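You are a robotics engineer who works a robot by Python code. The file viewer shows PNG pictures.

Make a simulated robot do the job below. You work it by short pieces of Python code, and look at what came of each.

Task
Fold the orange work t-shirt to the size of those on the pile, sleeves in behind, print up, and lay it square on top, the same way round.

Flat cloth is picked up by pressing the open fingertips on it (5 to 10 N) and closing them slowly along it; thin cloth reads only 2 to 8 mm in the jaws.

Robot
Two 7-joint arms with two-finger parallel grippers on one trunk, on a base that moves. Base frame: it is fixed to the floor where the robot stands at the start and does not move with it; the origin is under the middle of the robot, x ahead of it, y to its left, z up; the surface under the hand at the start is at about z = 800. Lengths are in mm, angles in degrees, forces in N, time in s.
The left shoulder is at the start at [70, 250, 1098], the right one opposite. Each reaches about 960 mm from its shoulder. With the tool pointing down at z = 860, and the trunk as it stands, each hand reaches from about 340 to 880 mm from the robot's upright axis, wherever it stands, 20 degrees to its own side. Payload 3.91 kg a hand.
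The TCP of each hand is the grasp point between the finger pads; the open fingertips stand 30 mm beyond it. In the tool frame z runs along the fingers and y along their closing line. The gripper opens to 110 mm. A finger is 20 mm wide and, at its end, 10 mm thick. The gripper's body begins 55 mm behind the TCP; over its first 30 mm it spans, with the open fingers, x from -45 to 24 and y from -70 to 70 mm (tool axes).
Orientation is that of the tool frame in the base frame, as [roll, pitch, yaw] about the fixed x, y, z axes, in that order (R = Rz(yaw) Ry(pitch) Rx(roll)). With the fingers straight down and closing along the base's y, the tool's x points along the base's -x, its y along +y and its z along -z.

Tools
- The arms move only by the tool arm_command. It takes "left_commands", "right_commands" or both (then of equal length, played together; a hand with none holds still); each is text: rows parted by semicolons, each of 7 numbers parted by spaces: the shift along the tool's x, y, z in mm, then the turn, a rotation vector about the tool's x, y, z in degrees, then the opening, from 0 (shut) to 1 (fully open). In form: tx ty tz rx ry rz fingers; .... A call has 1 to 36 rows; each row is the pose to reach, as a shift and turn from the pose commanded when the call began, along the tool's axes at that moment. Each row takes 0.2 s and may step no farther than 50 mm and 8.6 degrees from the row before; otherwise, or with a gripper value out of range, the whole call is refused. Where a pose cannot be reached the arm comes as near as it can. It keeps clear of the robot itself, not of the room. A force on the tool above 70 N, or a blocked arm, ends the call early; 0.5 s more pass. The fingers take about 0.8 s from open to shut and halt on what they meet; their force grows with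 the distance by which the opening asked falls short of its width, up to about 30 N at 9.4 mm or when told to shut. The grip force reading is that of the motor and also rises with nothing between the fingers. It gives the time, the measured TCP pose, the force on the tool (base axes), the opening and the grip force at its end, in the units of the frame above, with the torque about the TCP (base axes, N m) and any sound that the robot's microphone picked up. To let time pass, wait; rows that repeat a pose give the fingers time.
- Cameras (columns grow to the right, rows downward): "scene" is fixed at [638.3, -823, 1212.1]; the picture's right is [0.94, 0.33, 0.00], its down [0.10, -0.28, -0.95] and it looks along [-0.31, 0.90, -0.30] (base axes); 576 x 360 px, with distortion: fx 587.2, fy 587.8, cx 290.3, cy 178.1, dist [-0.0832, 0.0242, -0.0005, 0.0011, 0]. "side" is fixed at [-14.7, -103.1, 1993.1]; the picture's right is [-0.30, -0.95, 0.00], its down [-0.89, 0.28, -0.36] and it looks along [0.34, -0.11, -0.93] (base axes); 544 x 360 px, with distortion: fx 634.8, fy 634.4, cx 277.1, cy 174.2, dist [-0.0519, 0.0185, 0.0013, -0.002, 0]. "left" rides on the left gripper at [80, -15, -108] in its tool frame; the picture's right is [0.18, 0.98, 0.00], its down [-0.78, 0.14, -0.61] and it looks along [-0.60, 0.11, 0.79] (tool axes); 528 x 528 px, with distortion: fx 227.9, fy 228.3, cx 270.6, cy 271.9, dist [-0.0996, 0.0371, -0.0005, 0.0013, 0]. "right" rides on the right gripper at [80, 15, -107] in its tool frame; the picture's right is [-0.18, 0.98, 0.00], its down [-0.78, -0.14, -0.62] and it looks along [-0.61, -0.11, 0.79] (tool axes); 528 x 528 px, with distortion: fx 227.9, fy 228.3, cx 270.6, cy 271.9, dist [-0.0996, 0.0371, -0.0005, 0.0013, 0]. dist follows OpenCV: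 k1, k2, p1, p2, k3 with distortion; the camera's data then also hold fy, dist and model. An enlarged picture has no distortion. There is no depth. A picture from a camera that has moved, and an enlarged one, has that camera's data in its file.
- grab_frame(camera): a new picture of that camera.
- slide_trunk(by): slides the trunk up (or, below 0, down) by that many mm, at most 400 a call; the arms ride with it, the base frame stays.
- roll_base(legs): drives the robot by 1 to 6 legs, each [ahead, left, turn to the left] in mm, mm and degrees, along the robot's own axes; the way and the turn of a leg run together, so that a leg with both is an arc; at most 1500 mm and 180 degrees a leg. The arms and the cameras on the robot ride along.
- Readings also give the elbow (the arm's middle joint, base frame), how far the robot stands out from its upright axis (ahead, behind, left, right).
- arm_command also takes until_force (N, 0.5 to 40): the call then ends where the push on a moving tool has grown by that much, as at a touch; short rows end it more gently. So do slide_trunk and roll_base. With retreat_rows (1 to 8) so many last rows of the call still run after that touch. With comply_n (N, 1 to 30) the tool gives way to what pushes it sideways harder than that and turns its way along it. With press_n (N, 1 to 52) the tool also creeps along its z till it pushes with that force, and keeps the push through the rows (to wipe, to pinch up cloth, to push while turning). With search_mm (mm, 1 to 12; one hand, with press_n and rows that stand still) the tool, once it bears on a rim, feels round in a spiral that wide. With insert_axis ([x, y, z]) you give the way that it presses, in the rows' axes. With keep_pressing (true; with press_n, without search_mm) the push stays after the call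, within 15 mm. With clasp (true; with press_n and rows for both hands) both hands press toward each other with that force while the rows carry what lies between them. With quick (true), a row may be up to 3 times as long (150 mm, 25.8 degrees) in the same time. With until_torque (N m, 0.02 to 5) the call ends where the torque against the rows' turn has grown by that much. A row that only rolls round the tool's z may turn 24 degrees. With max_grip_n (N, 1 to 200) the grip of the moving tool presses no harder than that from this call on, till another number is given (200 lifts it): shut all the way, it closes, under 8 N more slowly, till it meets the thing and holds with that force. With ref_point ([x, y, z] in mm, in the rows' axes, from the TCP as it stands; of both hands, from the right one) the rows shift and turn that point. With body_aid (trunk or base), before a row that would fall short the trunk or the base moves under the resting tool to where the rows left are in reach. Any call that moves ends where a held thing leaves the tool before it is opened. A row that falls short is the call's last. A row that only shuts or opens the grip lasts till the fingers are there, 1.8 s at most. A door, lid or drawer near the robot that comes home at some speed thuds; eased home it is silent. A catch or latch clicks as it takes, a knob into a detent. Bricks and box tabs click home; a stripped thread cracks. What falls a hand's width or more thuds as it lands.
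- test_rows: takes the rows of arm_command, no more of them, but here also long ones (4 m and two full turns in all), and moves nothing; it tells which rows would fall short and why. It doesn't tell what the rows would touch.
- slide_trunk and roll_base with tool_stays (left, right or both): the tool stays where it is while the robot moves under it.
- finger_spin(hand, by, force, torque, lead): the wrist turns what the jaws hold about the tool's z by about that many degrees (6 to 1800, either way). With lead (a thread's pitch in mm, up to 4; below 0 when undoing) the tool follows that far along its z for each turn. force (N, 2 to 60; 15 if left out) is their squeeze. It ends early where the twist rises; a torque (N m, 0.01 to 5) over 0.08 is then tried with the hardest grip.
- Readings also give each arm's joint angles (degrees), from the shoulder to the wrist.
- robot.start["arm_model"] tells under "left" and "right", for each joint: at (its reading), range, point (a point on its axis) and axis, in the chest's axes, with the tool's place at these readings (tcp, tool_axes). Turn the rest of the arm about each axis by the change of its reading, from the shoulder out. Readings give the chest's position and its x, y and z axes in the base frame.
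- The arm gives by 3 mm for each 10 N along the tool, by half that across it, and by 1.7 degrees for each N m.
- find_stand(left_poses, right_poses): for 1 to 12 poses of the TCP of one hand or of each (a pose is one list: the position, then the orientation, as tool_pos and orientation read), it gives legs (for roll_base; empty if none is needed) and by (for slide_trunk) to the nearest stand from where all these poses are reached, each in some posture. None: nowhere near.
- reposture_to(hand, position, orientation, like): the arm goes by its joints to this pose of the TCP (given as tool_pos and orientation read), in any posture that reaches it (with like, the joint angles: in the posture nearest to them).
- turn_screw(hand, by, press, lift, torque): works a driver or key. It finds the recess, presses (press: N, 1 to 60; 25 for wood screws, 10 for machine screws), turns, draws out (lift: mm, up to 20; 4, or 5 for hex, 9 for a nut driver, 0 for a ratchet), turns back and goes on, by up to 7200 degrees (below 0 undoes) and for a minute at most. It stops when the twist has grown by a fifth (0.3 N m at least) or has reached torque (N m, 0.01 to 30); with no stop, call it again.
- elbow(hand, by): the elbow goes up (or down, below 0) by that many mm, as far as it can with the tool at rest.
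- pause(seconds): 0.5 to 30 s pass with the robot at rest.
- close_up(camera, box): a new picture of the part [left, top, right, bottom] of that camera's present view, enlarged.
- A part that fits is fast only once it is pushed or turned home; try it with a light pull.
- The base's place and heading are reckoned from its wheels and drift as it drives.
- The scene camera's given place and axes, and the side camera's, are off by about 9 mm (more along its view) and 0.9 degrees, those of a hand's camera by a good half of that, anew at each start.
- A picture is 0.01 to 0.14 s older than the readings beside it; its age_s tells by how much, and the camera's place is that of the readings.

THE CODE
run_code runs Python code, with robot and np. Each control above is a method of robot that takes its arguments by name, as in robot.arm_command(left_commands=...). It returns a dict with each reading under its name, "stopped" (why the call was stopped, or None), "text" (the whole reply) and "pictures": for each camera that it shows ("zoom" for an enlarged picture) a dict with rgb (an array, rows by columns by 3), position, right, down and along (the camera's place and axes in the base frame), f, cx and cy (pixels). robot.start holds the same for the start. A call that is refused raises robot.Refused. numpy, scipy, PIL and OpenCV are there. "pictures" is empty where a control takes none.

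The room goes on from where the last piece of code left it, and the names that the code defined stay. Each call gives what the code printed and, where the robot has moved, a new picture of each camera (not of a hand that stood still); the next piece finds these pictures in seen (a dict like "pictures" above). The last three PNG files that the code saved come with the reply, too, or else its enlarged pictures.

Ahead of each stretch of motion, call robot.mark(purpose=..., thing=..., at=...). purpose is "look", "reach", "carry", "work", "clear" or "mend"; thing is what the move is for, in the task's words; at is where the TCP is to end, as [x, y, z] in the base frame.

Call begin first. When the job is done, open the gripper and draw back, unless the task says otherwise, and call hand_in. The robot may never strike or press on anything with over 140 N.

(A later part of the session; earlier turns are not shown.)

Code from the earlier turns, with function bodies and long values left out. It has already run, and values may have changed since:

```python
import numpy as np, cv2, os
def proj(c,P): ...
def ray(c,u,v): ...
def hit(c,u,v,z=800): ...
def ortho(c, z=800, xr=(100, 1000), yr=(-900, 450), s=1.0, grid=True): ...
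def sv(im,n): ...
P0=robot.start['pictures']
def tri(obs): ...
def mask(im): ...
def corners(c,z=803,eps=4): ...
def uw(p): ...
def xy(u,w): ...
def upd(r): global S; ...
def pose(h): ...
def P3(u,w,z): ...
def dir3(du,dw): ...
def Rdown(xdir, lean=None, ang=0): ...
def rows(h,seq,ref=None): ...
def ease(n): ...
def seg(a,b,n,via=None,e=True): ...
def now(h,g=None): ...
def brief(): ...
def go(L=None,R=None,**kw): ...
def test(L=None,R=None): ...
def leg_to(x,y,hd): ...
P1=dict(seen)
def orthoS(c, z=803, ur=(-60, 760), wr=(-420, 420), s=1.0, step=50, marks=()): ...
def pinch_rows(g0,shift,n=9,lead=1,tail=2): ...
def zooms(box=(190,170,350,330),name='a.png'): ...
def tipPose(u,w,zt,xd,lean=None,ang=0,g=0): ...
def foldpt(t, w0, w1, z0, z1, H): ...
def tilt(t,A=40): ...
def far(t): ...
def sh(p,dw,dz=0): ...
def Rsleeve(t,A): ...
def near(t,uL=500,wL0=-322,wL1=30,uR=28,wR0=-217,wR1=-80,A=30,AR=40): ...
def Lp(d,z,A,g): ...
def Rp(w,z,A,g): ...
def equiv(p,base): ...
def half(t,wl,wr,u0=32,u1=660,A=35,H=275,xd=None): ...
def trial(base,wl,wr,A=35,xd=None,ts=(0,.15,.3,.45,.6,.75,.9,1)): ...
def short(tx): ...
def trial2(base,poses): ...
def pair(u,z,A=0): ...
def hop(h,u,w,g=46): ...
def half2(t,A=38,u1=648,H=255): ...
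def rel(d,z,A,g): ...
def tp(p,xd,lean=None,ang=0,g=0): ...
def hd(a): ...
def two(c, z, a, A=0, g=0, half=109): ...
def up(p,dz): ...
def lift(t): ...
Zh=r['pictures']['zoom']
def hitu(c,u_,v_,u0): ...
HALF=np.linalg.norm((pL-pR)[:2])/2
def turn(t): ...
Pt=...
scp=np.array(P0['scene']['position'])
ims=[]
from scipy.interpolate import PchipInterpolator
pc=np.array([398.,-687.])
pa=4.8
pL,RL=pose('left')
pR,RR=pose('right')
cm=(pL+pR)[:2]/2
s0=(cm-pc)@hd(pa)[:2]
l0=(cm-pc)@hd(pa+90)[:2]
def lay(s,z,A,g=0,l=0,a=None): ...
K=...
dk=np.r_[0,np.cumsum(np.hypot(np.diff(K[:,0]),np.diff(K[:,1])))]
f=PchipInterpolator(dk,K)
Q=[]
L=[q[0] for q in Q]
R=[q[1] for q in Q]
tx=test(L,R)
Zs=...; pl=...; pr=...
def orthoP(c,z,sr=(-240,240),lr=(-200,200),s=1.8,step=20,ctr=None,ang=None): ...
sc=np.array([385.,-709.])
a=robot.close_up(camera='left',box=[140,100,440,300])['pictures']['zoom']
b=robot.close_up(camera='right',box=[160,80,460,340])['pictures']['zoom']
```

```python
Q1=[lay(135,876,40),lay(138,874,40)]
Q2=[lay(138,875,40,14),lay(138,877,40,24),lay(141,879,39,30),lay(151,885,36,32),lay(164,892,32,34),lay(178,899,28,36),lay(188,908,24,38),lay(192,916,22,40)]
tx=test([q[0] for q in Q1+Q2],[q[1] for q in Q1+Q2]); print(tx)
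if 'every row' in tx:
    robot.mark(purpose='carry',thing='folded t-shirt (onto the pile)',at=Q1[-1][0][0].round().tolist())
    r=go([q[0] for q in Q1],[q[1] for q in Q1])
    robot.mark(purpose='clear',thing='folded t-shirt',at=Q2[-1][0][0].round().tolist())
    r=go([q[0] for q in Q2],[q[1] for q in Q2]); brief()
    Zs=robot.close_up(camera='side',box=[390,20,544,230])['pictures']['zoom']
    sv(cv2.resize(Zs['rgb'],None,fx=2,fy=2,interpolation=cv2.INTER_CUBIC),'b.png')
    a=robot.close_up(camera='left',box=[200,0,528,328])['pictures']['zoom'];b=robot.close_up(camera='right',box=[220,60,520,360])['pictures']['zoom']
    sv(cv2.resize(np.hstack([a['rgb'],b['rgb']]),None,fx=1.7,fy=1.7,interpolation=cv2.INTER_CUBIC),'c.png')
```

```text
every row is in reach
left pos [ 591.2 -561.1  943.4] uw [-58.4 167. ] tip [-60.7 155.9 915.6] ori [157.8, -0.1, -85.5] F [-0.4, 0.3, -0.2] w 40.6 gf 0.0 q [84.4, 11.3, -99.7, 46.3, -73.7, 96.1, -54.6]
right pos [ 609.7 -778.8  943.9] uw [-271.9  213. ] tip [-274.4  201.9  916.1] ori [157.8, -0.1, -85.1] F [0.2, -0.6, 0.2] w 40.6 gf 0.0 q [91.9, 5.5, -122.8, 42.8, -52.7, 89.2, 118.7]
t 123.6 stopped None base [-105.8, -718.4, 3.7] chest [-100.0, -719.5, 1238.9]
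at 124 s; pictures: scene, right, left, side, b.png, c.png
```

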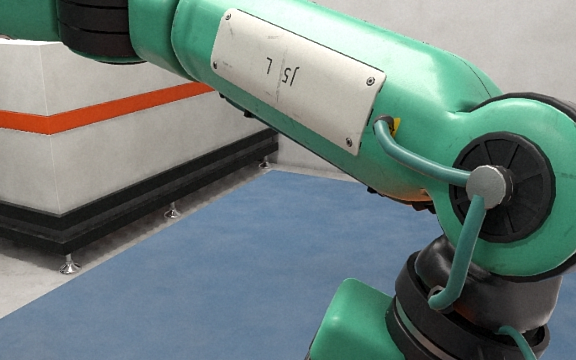

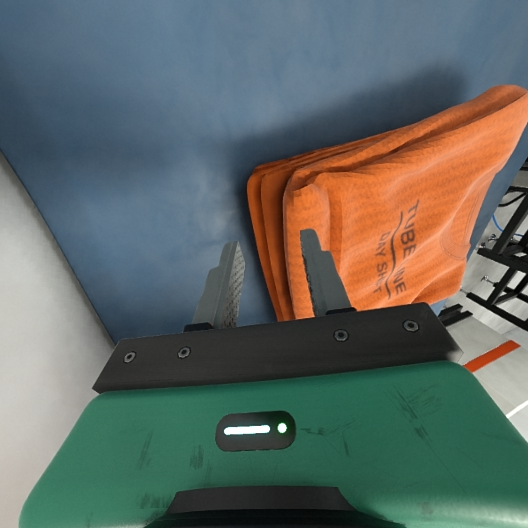

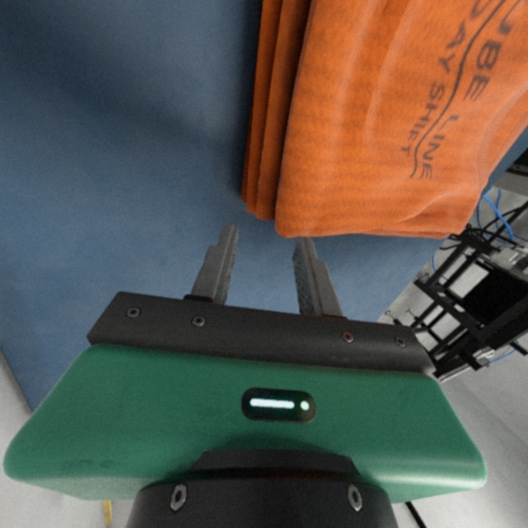

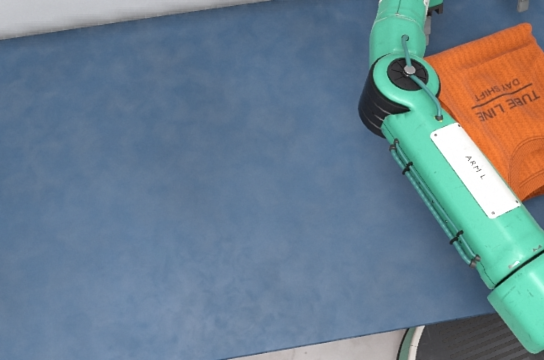

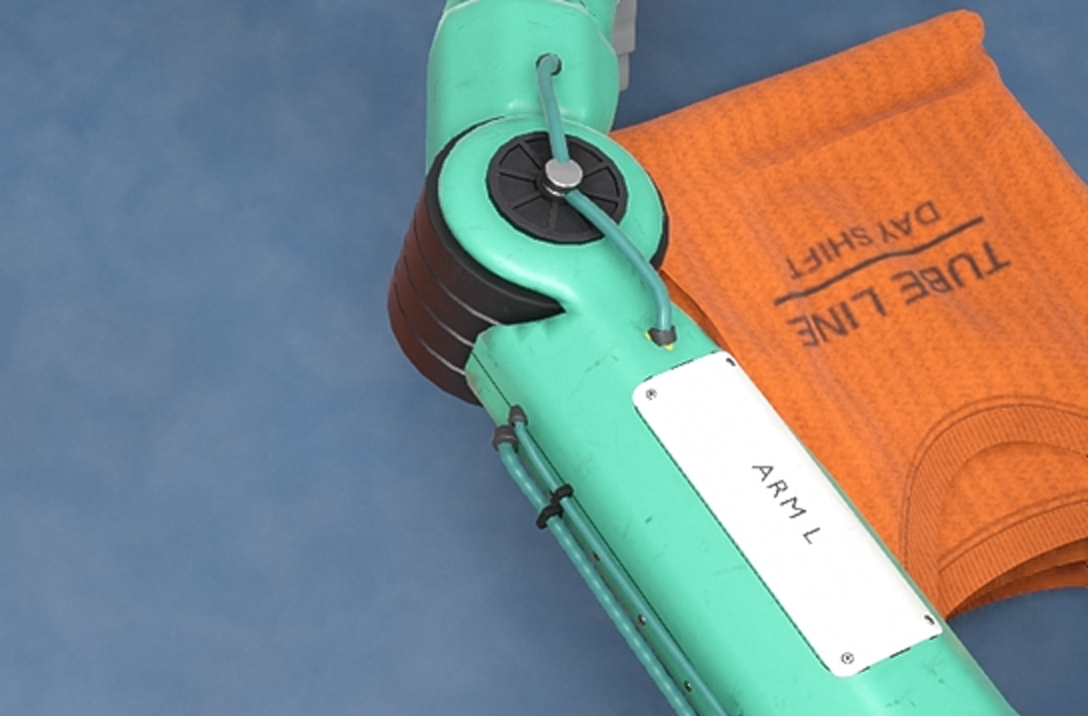

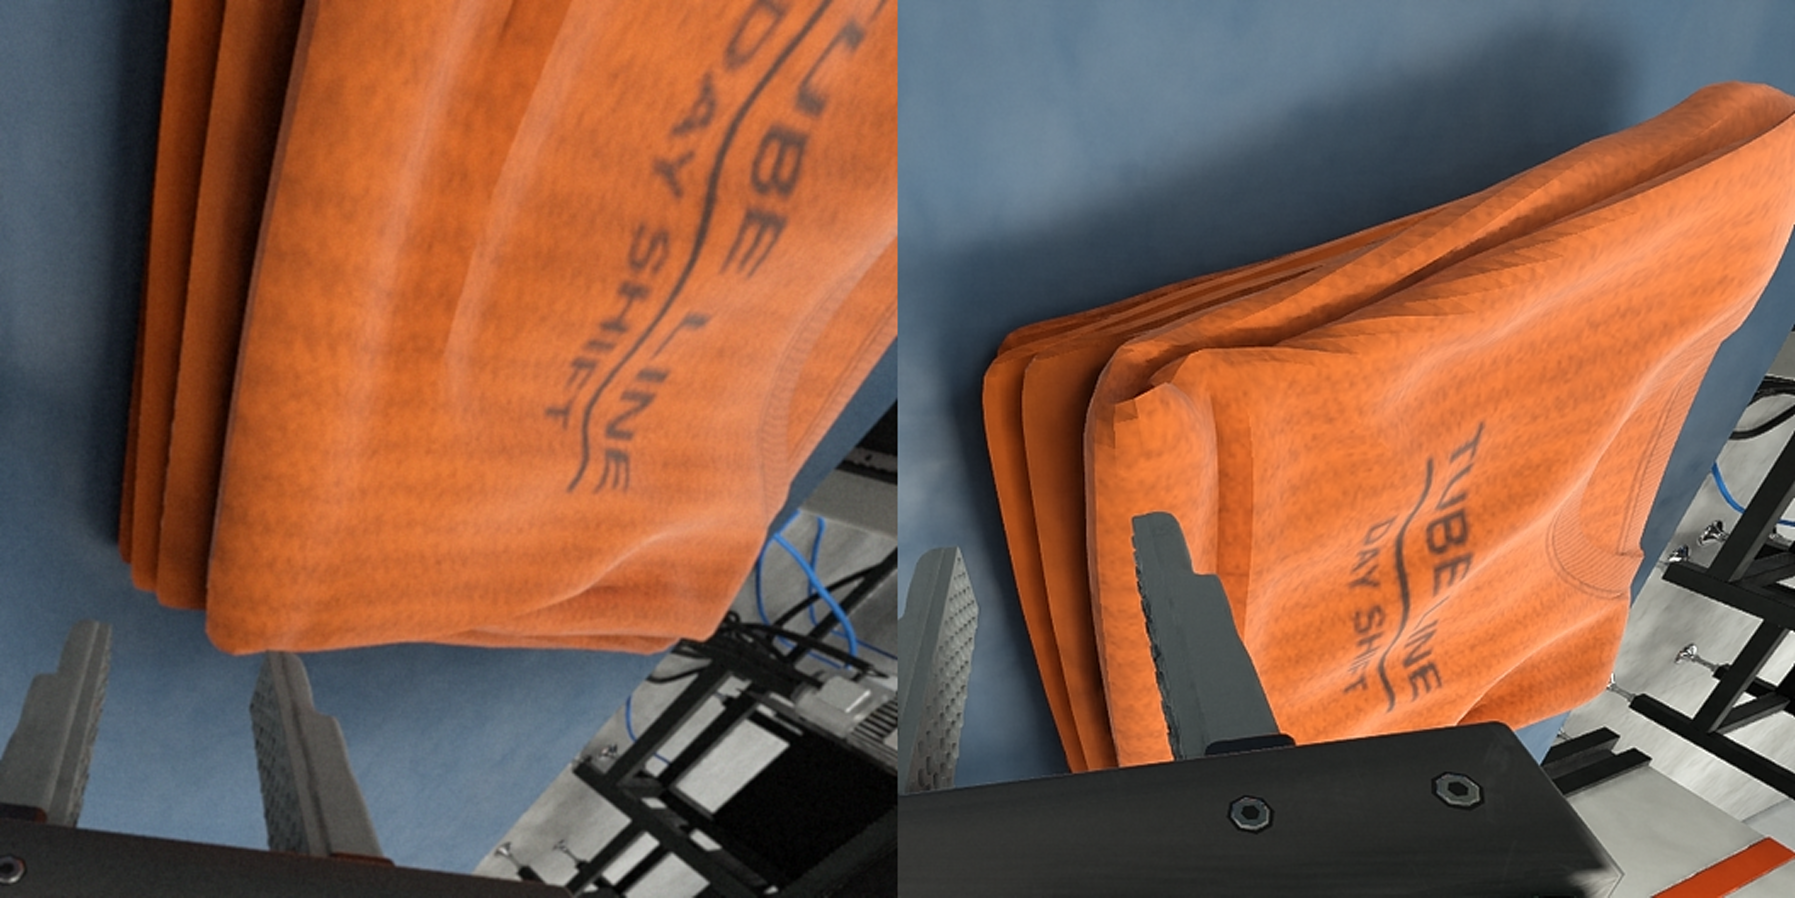

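```python
a=tp([400,-270,1060],hd(pa-90),g=110); b=tp([370,-725,1110],hd(pa-90),g=110)
L=seg(now('left'),a,14,via=np.array([540,-420,990.])); R=seg(now('right'),b,14,via=np.array([470,-700,955.]))
tx=test(L,R); print(tx)
if 'every row' in tx:
    robot.mark(purpose='clear',thing='folded t-shirt',at=b[0].round().tolist())
    r=go(L,R); brief()
    Zs=robot.close_up(camera='side',box=[390,20,544,230])['pictures']['zoom']
    Zr=robot.close_up(camera='right',box=[110,40,430,330])['pictures']['zoom']
    sv(cv2.resize(Zs['rgb'],None,fx=2,fy=2,interpolation=cv2.INTER_CUBIC),'b.png')
    sv(cv2.resize(Zr['rgb'],None,fx=2,fy=2,interpolation=cv2.INTER_CUBIC),'c.png')
    sv(np.hstack([orthoP(Zs,876,ctr=sc,ang=3.5),orthoP(Zr,876)]),'a.png')
```

```text
every row is in reach
left pos [ 398.  -270.4 1090.1] uw [205.4 -61.6] tip [ 205.4  -61.7 1060.1] ori [179.8, -0.1, -85.3] F [-0.4, 0.3, 0.0] w 107.6 gf 0.0 q [102.9, 70.5, -98.9, 107.3, -84.9, 91.7, -52.3]
right pos [ 369.7 -724.9 1139.9] uw [-249.   -31.9] tip [-248.9  -31.9 1109.9] ori [-179.9, 0.1, -85.3] F [0.2, -0.2, 0.1] w 109.6 gf 0.0 q [129.5, 19.0, -119.5, 112.3, -58.5, 65.4, 165.3]
t 127.4 stopped None base [-105.8, -718.4, 3.7] chest [-102.4, -718.4, 1238.5]
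at 127 s; pictures: scene, right, left, side, b.png, c.png, a.png
```

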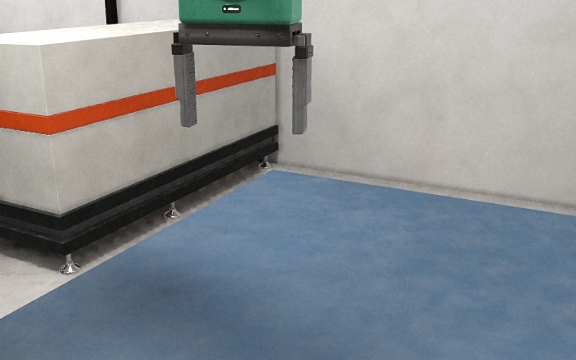

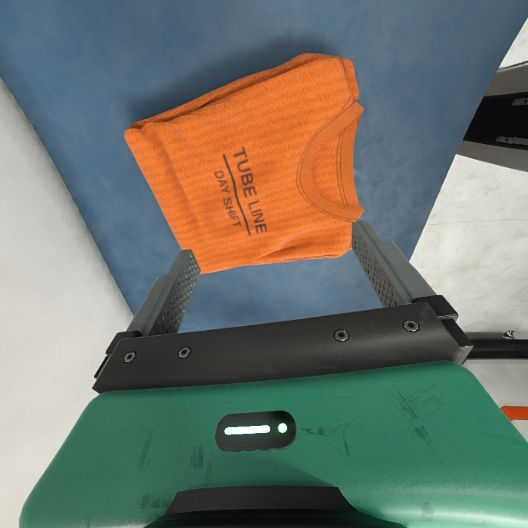

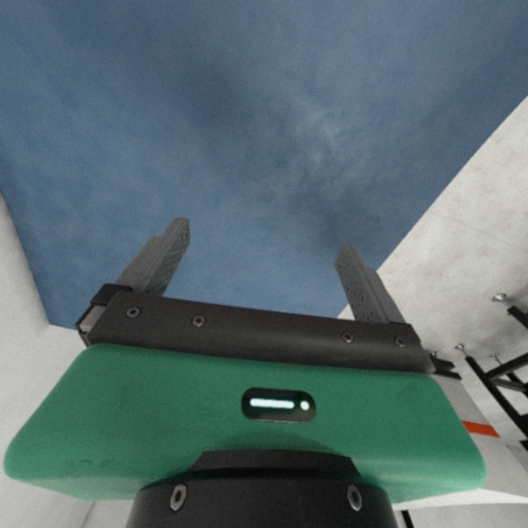

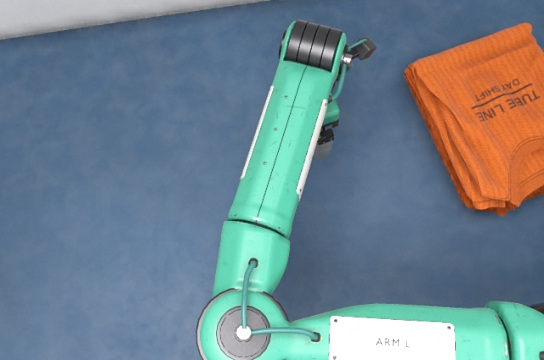

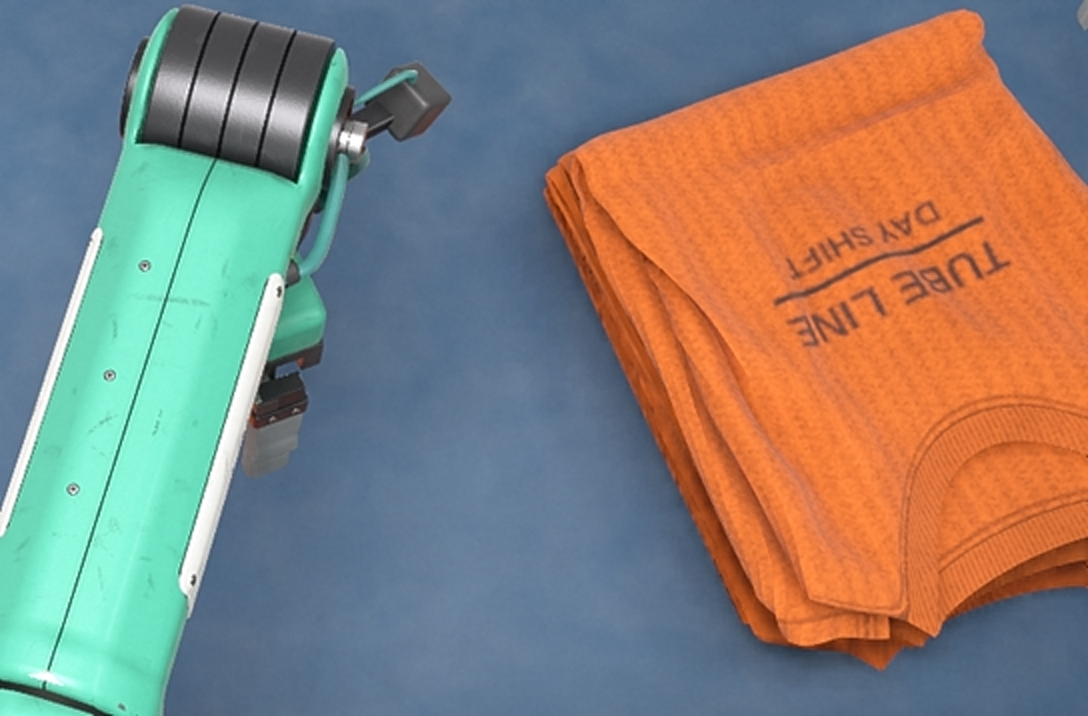

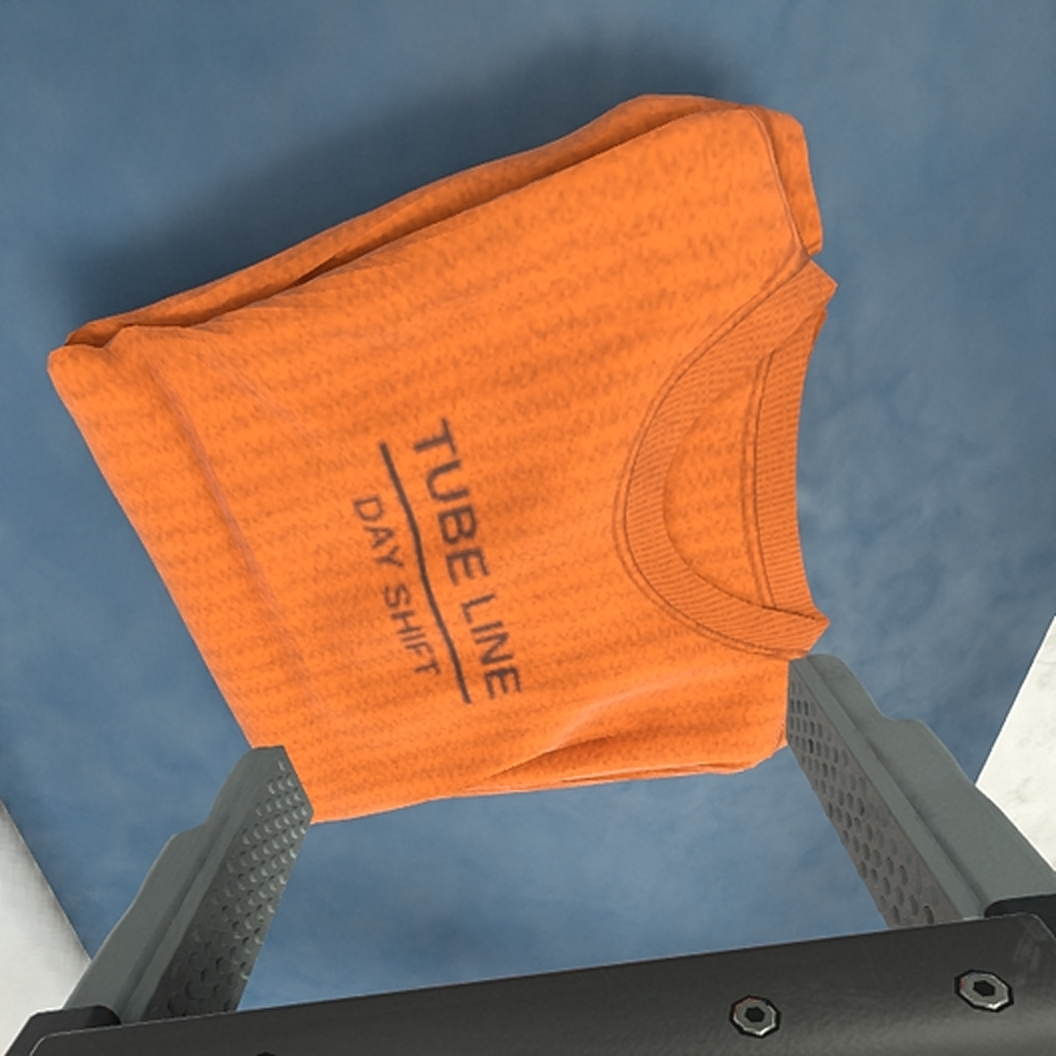

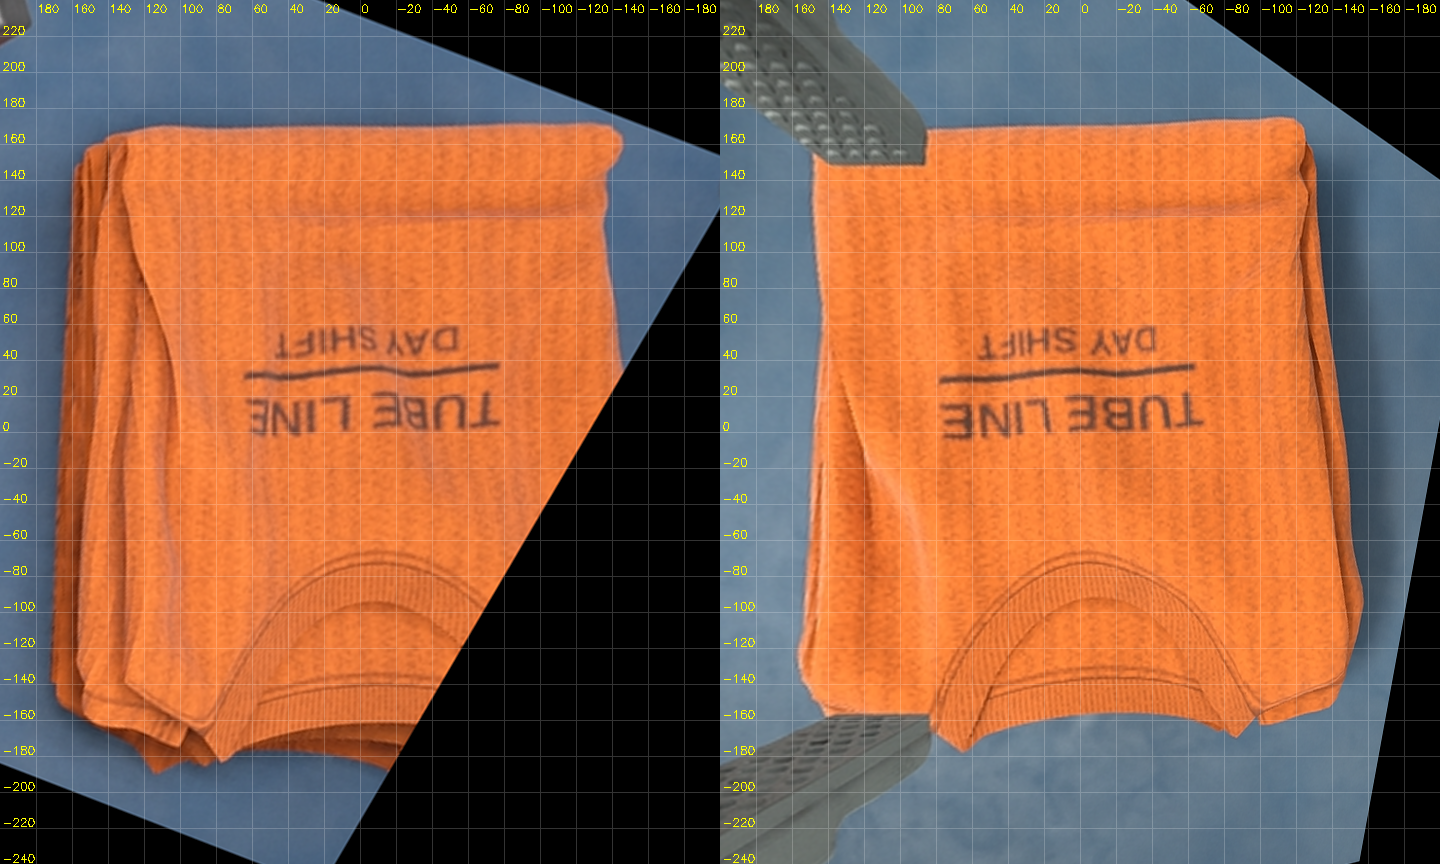

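```python
# print line ends in the pictures taken while it was still held (both hand cameras) and now
def fromP(c,z,px,py,x0=0,ctr=None,ang=None):
    ctr=pc if ctr is None else ctr; ang=pa if ang is None else ang
    s=240-py/1.8; l=200-(px-x0)/1.8
    return proj(c,np.r_[ctr,z]+s*hd(ang)+l*hd(ang+90))
def sl(p): d=p[:2]-pc; return np.array([d@hd(pa)[:2],d@hd(pa+90)[:2],p[2]]).round(1)
e1=fromP(pr,855,1153,470,720); n1=fromP(Zr,876,1194,367,720); n2=fromP(Zr,876,940,381,720); e2=fromP(pl,855,224,483)
for ob in ([(pr,*e1),(Zr,*n1)],[(pl,*e2),(Zr,*n2)]):
    p,e=tri(ob); print(sl(p),np.round(e,1))
print('cam',sl(Zr['position']))
print('line length hanging',np.linalg.norm(hitu(Zh,660/2,170/2,520)-hitu(Zh,850/2,183/2,520)))
for z in (860,870,880,890):
    print(z,'print',sl(hit(Zr,*n1,z)),sl(hit(Zr,*n2,z)),'right edge',sl(hit(Zr,645/2,95/2,z)),'left edge',sl(hit(Zr,738/2,772/2,z)))
old=robot.start['pictures']['side']; nw=robot.grab_frame(camera='side')['pictures']['side']
sv(np.hstack([cv2.resize(c['rgb'][15:225,390:544],None,fx=5,fy=5,interpolation=cv2.INTER_CUBIC) for c in (P1['side'],nw)]),'a.png')
```

```text
[ 31.4 -69.3 886.2] [5. 5.]
[ 26.8  69.4 882.8] [4.3 4.3]
cam [ -46.  -115.9 1246.9]
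line length hanging 147.00013605435882
860 print [ 39.7 -61.1 860. ] [ 31.6  86.1 860. ] right edge [ -97.4 -158.7  860. ] left edge [-131.9  169.1  860. ]
870 print [ 37.5 -62.5 870. ] [ 29.6  80.9 870. ] right edge [ -96.1 -157.6  870. ] left edge [-129.7  161.8  870. ]
880 print [ 35.2 -63.9 880. ] [ 27.6  75.7 880. ] right edge [ -94.7 -156.5  880. ] left edge [-127.5  154.4  880. ]
890 print [ 33.  -65.3 890. ] [ 25.6  70.5 890. ] right edge [ -93.4 -155.4  890. ] left edge [-125.3  147.1  890. ]
at 127 s; pictures: a.png
```

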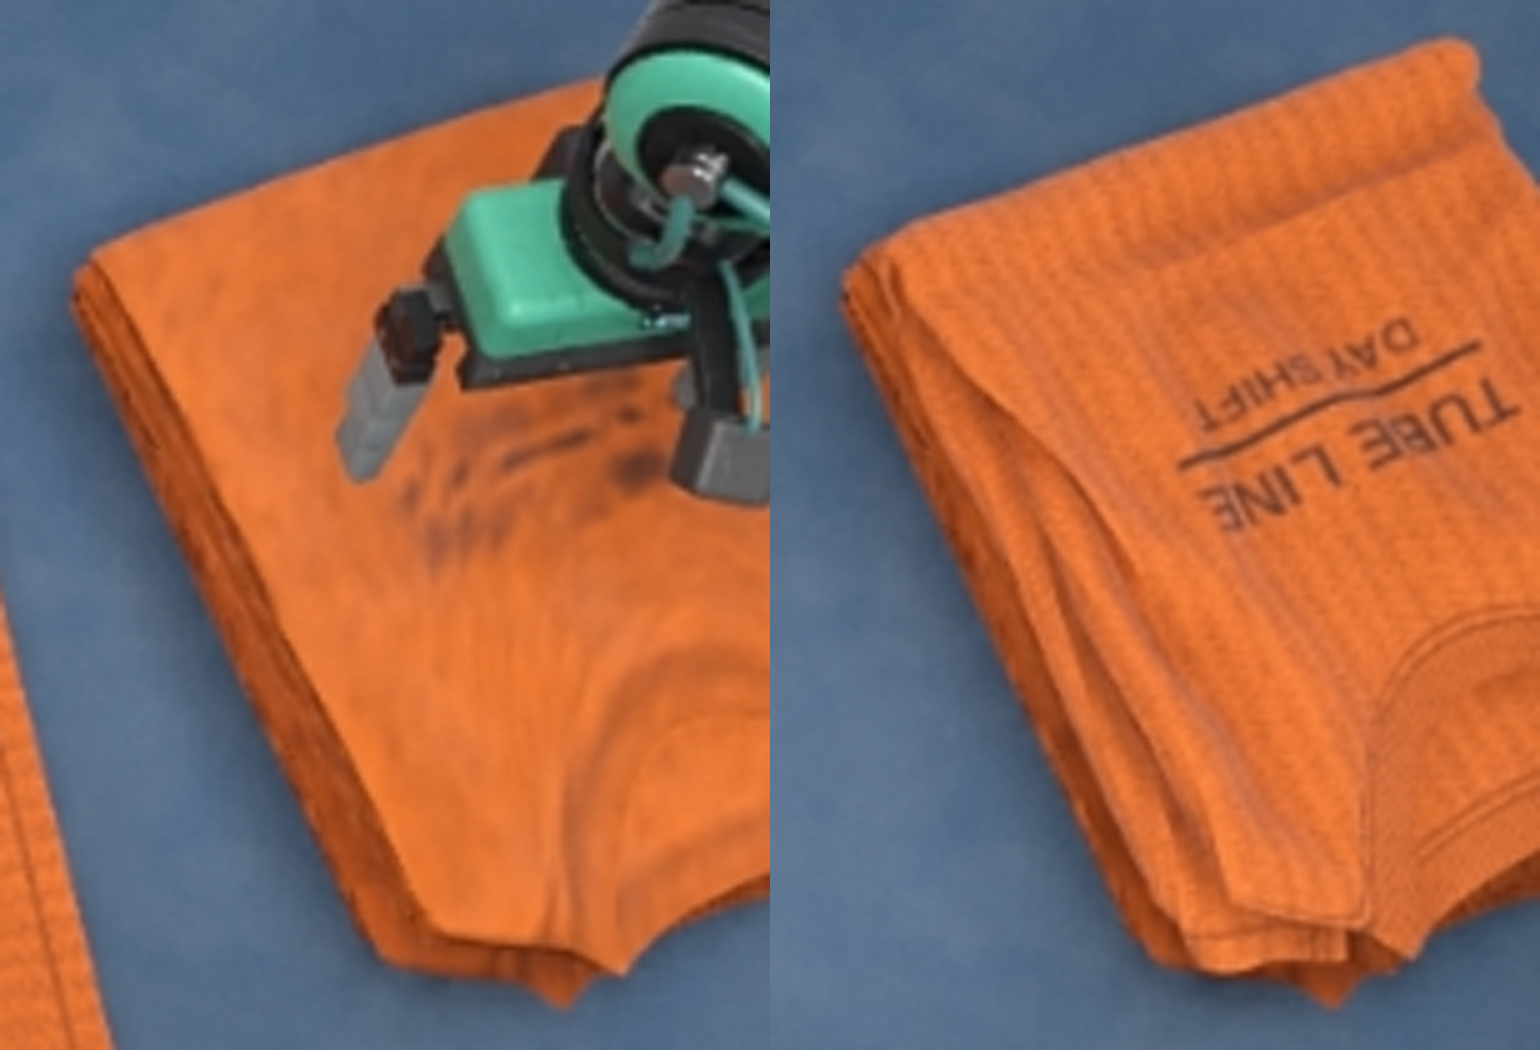

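```python
def PP(s,l,z,g=64): return tp(np.r_[pc,z]+s*hd(pa)+l*hd(pa+90),hd(pa-90),g=g)
a=PP(-95,205,875); b=PP(-85,-200,875)
L=seg(now('left'),a,12,via=PP(-80,260,960)[0]); R=seg(now('right'),b,12,via=PP(-70,-215,1060)[0])
tx=test(L,R); print(tx)
if 'every row' in tx:
    robot.mark(purpose='mend',thing='folded t-shirt (nudge the spread sides in)',at=b[0].round().tolist())
    r=go(L,R); brief()
    pl2=robot.grab_frame(camera='left')['pictures']['left']; pr2=robot.grab_frame(camera='right')['pictures']['right']
    sv(np.hstack([orthoP(pl2,868,lr=(40,240),sr=(-240,80),s=2.6),orthoP(pr2,868,lr=(-240,-40),sr=(-240,80),s=2.6)]),'a.png')
    za=robot.close_up(camera='left',box=[100,0,440,300])['pictures']['zoom'];zb=robot.close_up(camera='right',box=[60,100,460,400])['pictures']['zoom']
    sv(cv2.resize(np.hstack([za['rgb'],zb['rgb']]),None,fx=1.8,fy=1.8,interpolation=cv2.INTER_CUBIC),'c.png')
```

```text
every row is in reach
left pos [ 289.8 -490.5  903.9] uw [ -26.6 -141. ] tip [ -26.6 -141.   873.9] ori [179.9, 0.0, -85.1] F [-0.6, 0.0, 0.4] w 63.0 gf 0.1 q [83.9, 51.3, -109.6, 129.0, -109.0, 73.9, -7.6]
right pos [ 330.3 -894.   905.3] uw [-421.7  -49.5] tip [-421.8  -49.6  875.3] ori [179.8, -0.1, -85.2] F [-0.1, -0.2, 0.3] w 63.4 gf 0.1 q [92.0, 47.8, -118.2, 126.5, -105.5, 68.1, 170.2]
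t 131.2 stopped None base [-105.8, -718.4, 3.7] chest [-102.2, -719.9, 1239.4]
at 131 s; pictures: scene, right, left, side, a.png, c.png
```

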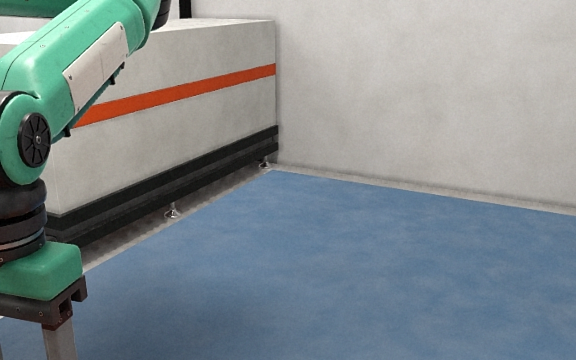

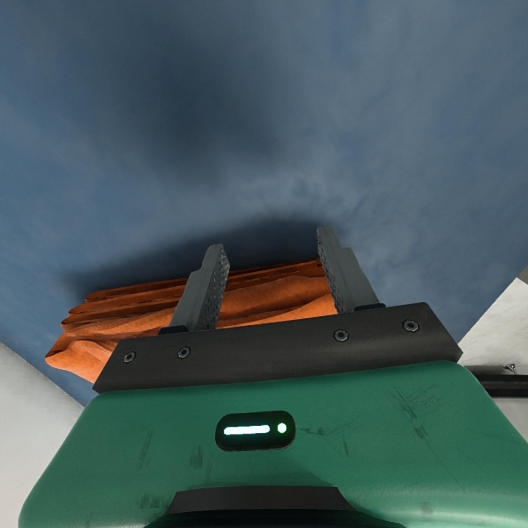

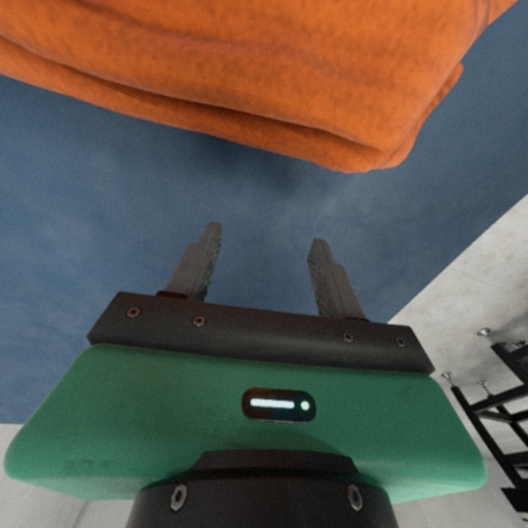

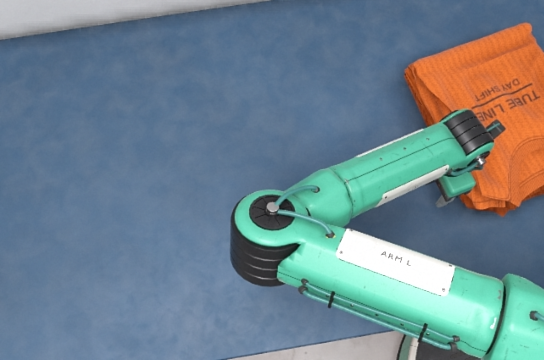

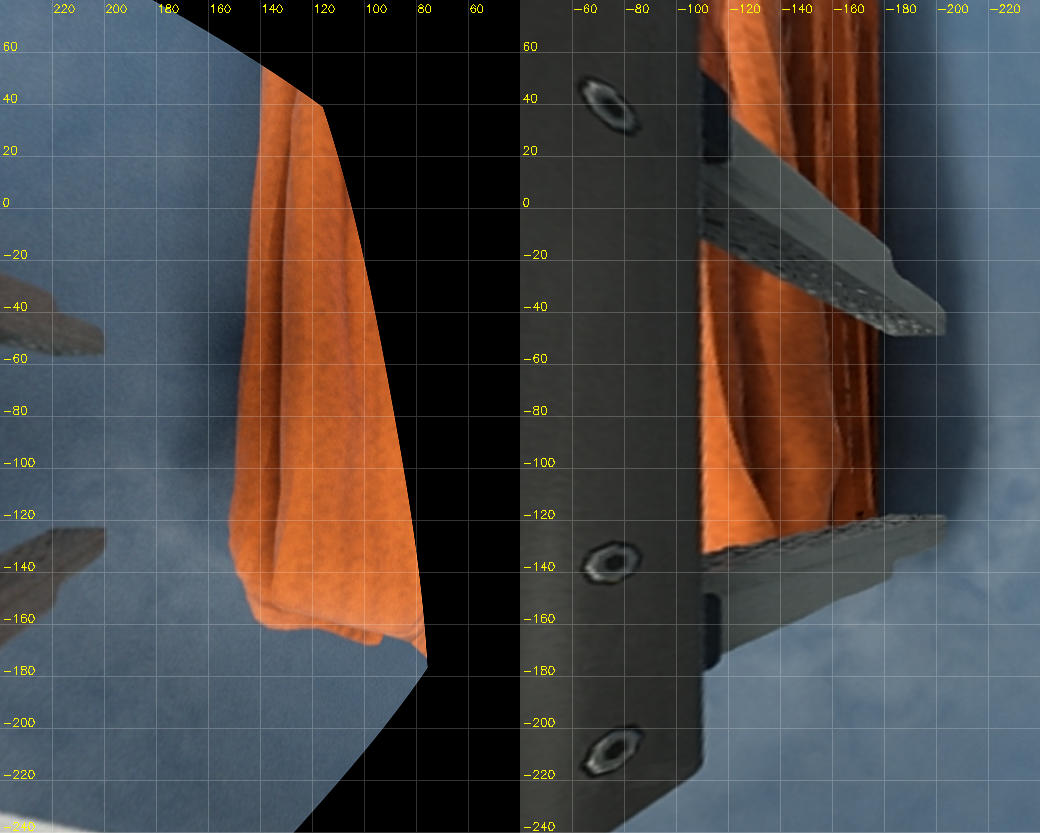

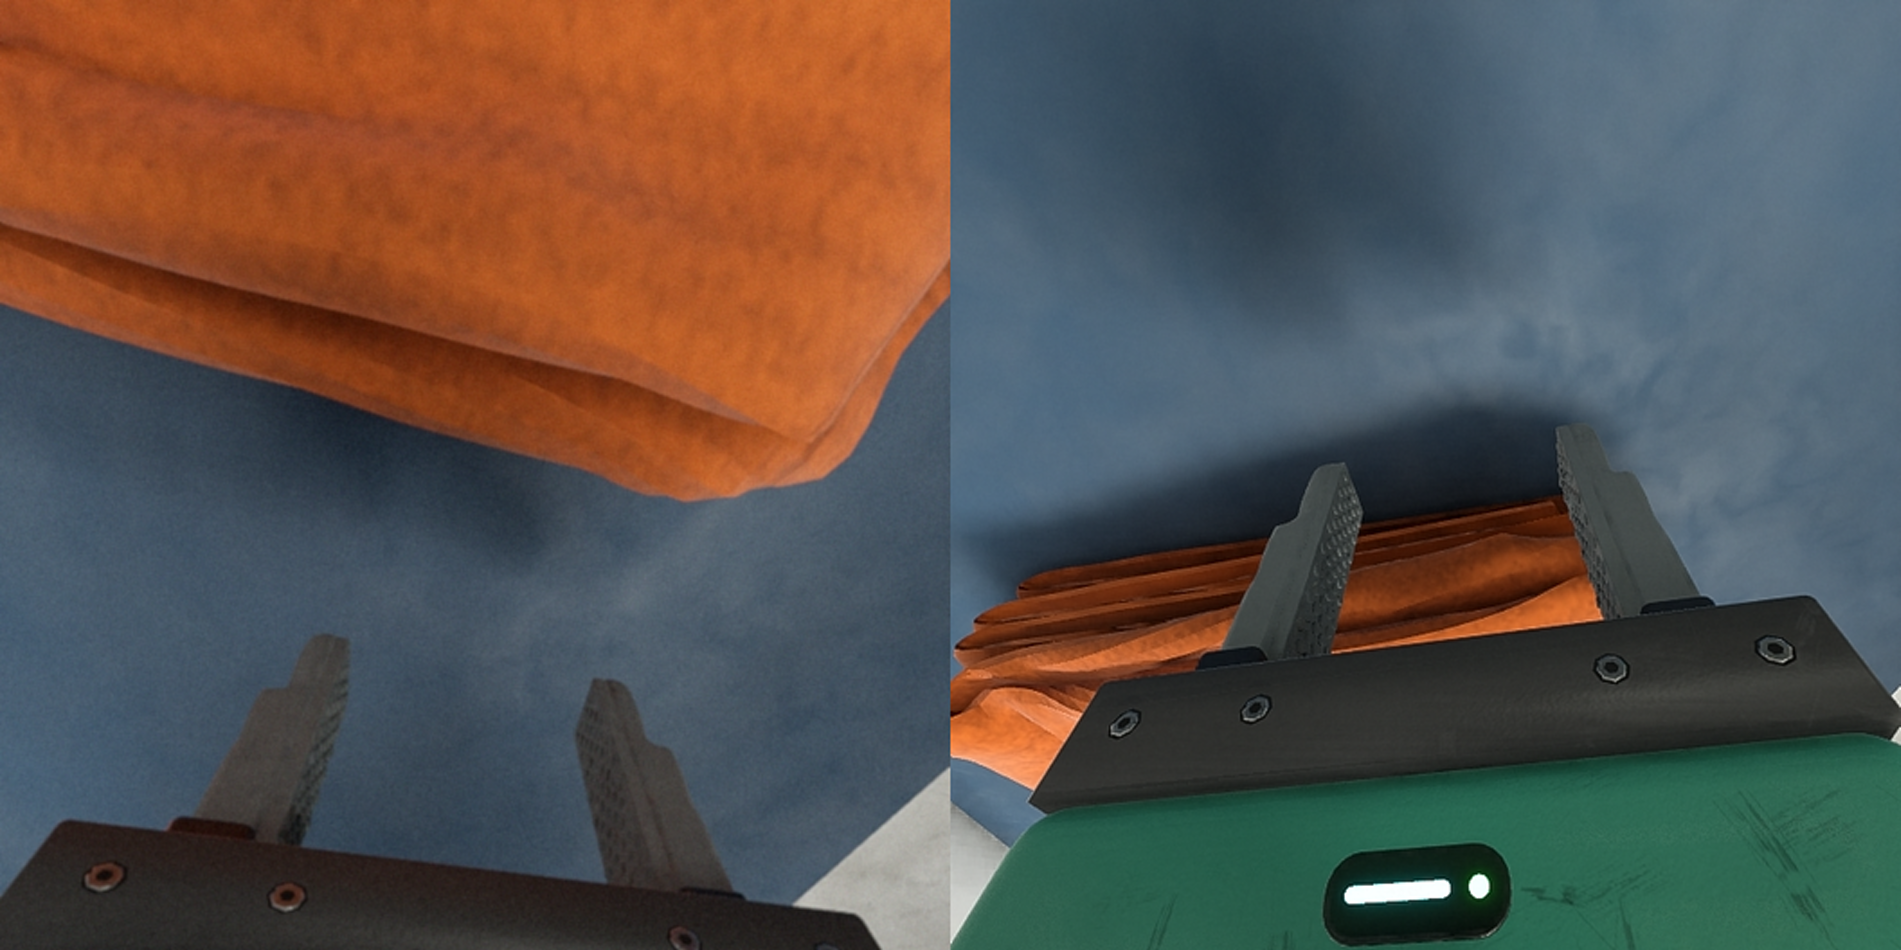

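```python
a=PP(-92,168,854,62); b=PP(-80,-173,854,50)
robot.mark(purpose='mend',thing='folded t-shirt (nudge the spread sides in)',at=PP(-80,-143,854)[0].round().tolist())
r=go(seg(now('left'),a,4,via=PP(-93,190,855)[0]),seg(now('right'),b,4,via=PP(-82,-190,855)[0]))
r=go(seg(now('left'),PP(-92,140,855,62),6,e=False),seg(now('right'),PP(-80,-143,855,50),6,e=False),until_force=3); brief()
for h in ('left','right'): p,R_=pose(h); print(h,sl(p+R_.apply([0,0,30])))
za=robot.close_up(camera='left',box=[100,0,440,300])['pictures']['zoom'];zb=robot.close_up(camera='right',box=[60,100,460,400])['pictures']['zoom']
sv(cv2.resize(np.hstack([za['rgb'],zb['rgb']]),None,fx=1.8,fy=1.8,interpolation=cv2.INTER_CUBIC),'c.png')
```

```text
left pos [ 293.2 -546.2  885.3] uw [ -81.4 -130.5] tip [ -81.5 -130.3  855.3] ori [-179.6, -0.2, -85.2] F [-0.9, 0.4, 0.2] w 63.4 gf 0.3 q [80.6, 41.9, -108.7, 126.1, -111.5, 74.3, -0.4]
right pos [ 331.3 -844.3  885.4] uw [-372.3  -54.8] tip [-372.3  -54.8  855.4] ori [-179.9, -0.1, -85.0] F [0.3, -0.3, 0.5] w 50.2 gf 0.0 q [77.3, 42.6, -103.5, 123.1, -110.7, 77.1, 172.7]
t 134.2 stopped stopped in row 6 (right hand): the force on the tool changed by as much as was asked; the commanded pose now lies on the row's line, as far along as the tool got base [-105.8, -718.4, 3.7] chest [-102.1, -720.0, 1239.1]
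left [-92.4 149.  855.3]
right [ -79.6 -151.2  855.4]
at 134 s; pictures: scene, right, left, side, c.png
```

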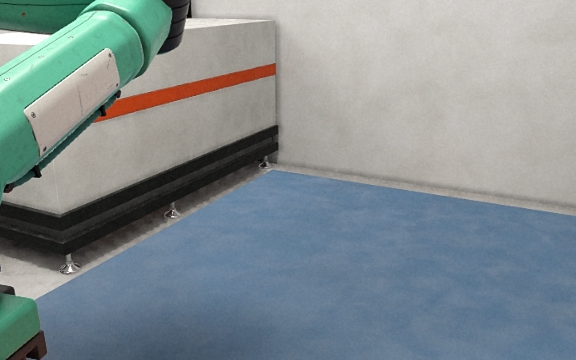

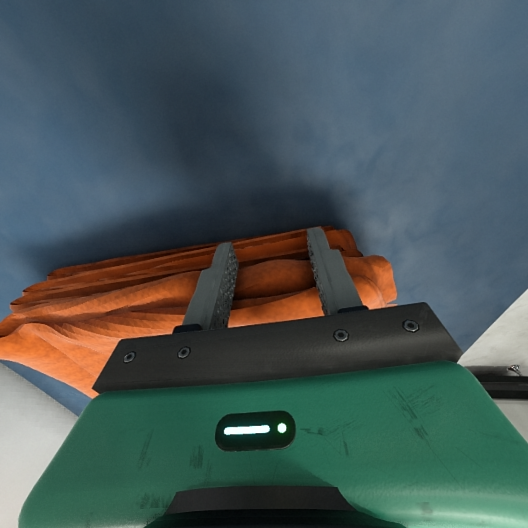

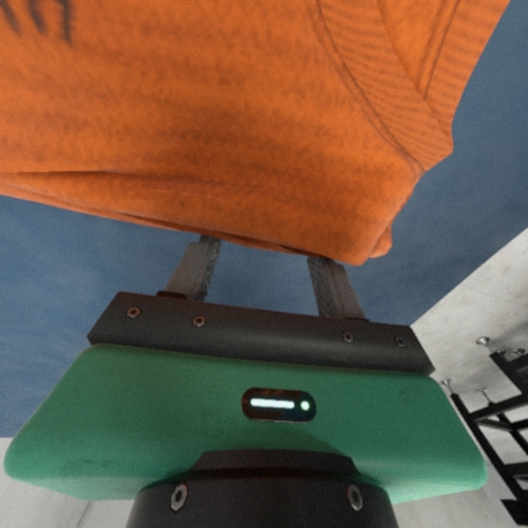

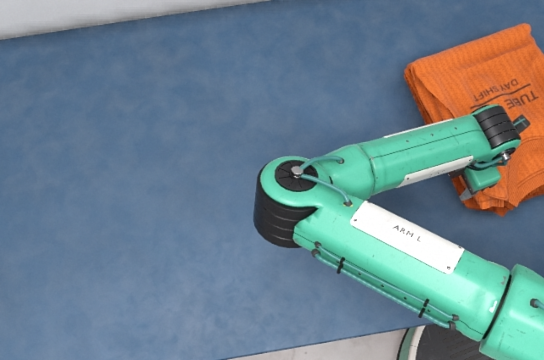

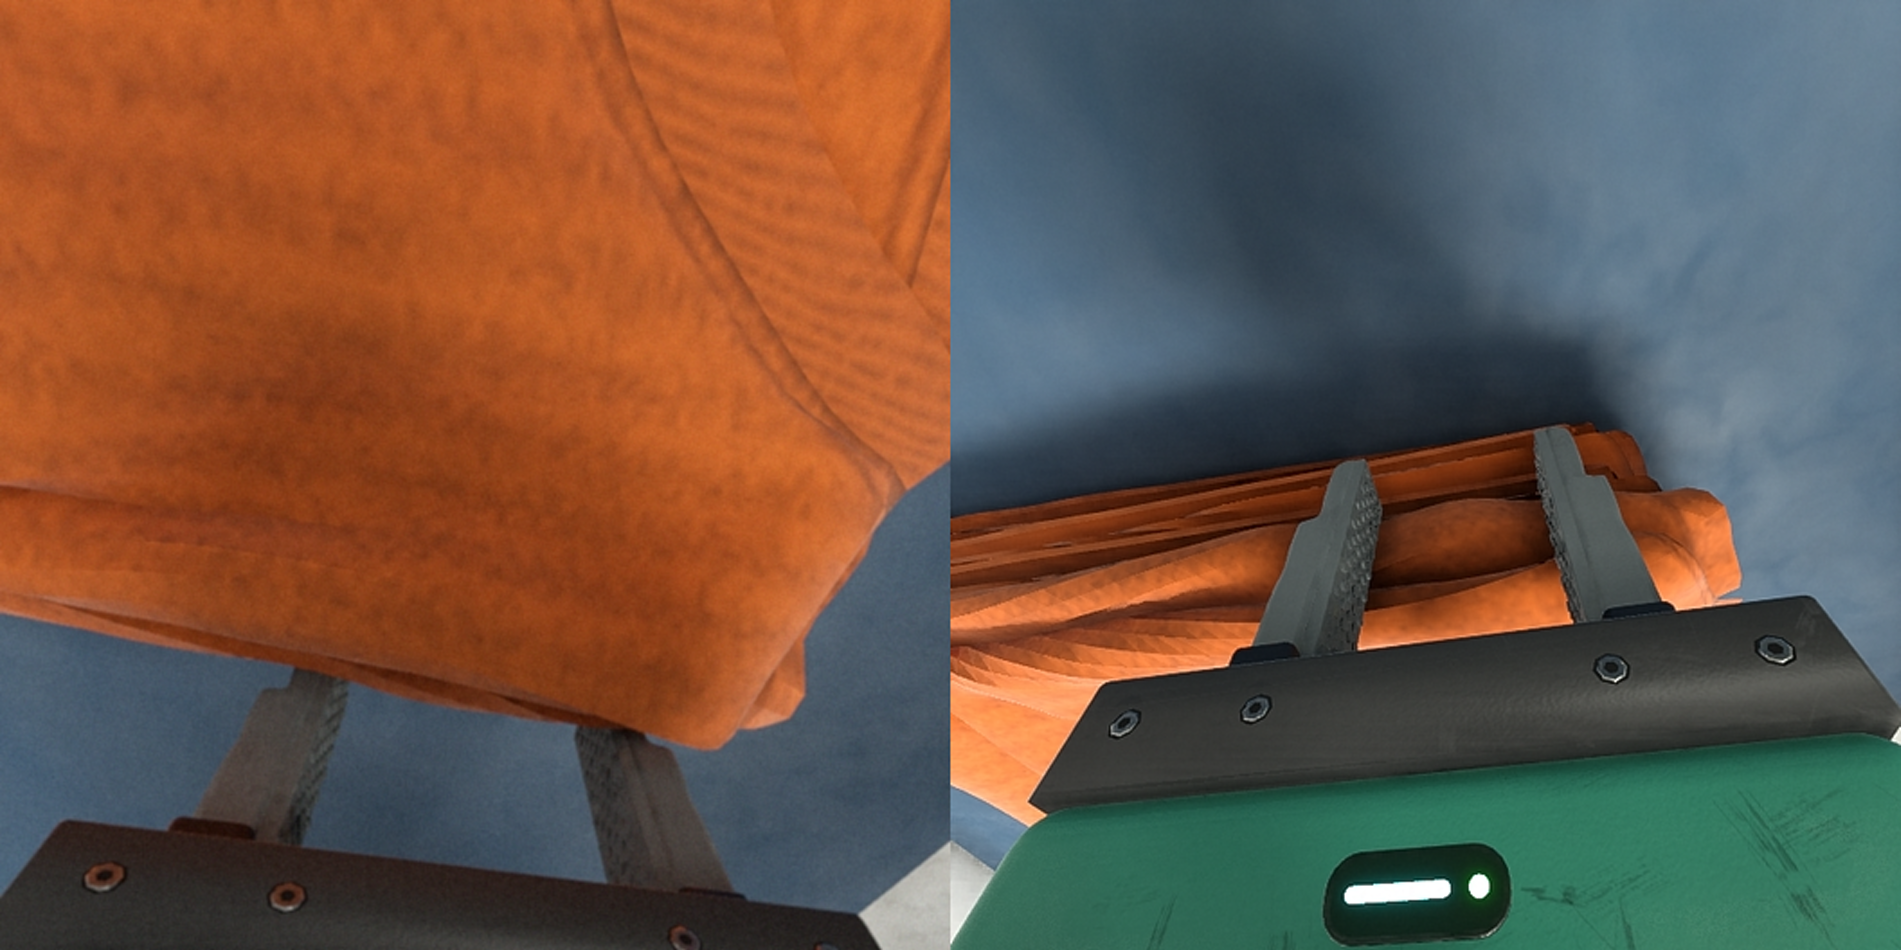

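```python
a=PP(-60,300,1040,110); b=PP(-30,-150,1110,110)
L=[PP(-92,160,856,63),PP(-92,178,860,64)]; R=[PP(-80,-162,856,50),PP(-79,-180,860,52)]
L+=seg(L[-1],a,10,via=PP(-85,250,900)[0]); R+=seg(R[-1],b,10,via=PP(-60,-230,930)[0])
tx=test(L,R); print(tx)
if 'every row' in tx:
    robot.mark(purpose='clear',thing='folded t-shirt',at=b[0].round().tolist())
    r=go(L,R); brief()
    Zs2=robot.close_up(camera='side',box=[390,20,544,230])['pictures']['zoom']
    Zr2=robot.close_up(camera='right',box=[100,90,440,370])['pictures']['zoom']
    sv(cv2.resize(Zs2['rgb'],None,fx=2,fy=2,interpolation=cv2.INTER_CUBIC),'b.png')
    sv(cv2.resize(Zr2['rgb'],None,fx=2,fy=2,interpolation=cv2.INTER_CUBIC),'c.png')
    sv(np.hstack([orthoP(Zs2,876,ctr=sc,ang=3.5),orthoP(Zr2,876)]),'a.png')
```

```text
every row is in reach
left pos [ 313.5 -393.2 1070.7] uw [  72.9 -129.8] tip [  73.  -129.8 1040.7] ori [180.0, 0.3, -85.4] F [-0.6, 0.4, 0.5] w 109.9 gf 0.1 q [100.9, 67.6, -98.2, 128.8, -85.9, 89.1, -28.1]
right pos [ 381.1 -839.7 1139.2] uw [-361.4   -6. ] tip [-361.3   -6.1 1109.2] ori [179.9, 0.3, -85.3] F [0.1, -0.1, 0.5] w 109.9 gf 0.1 q [101.1, 42.5, -88.0, 118.8, -78.2, 94.1, 165.8]
t 137.5 stopped None base [-105.8, -718.4, 3.7] chest [-102.3, -719.7, 1238.6]
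at 137 s; pictures: scene, right, left, side, b.png, c.png, a.png
```

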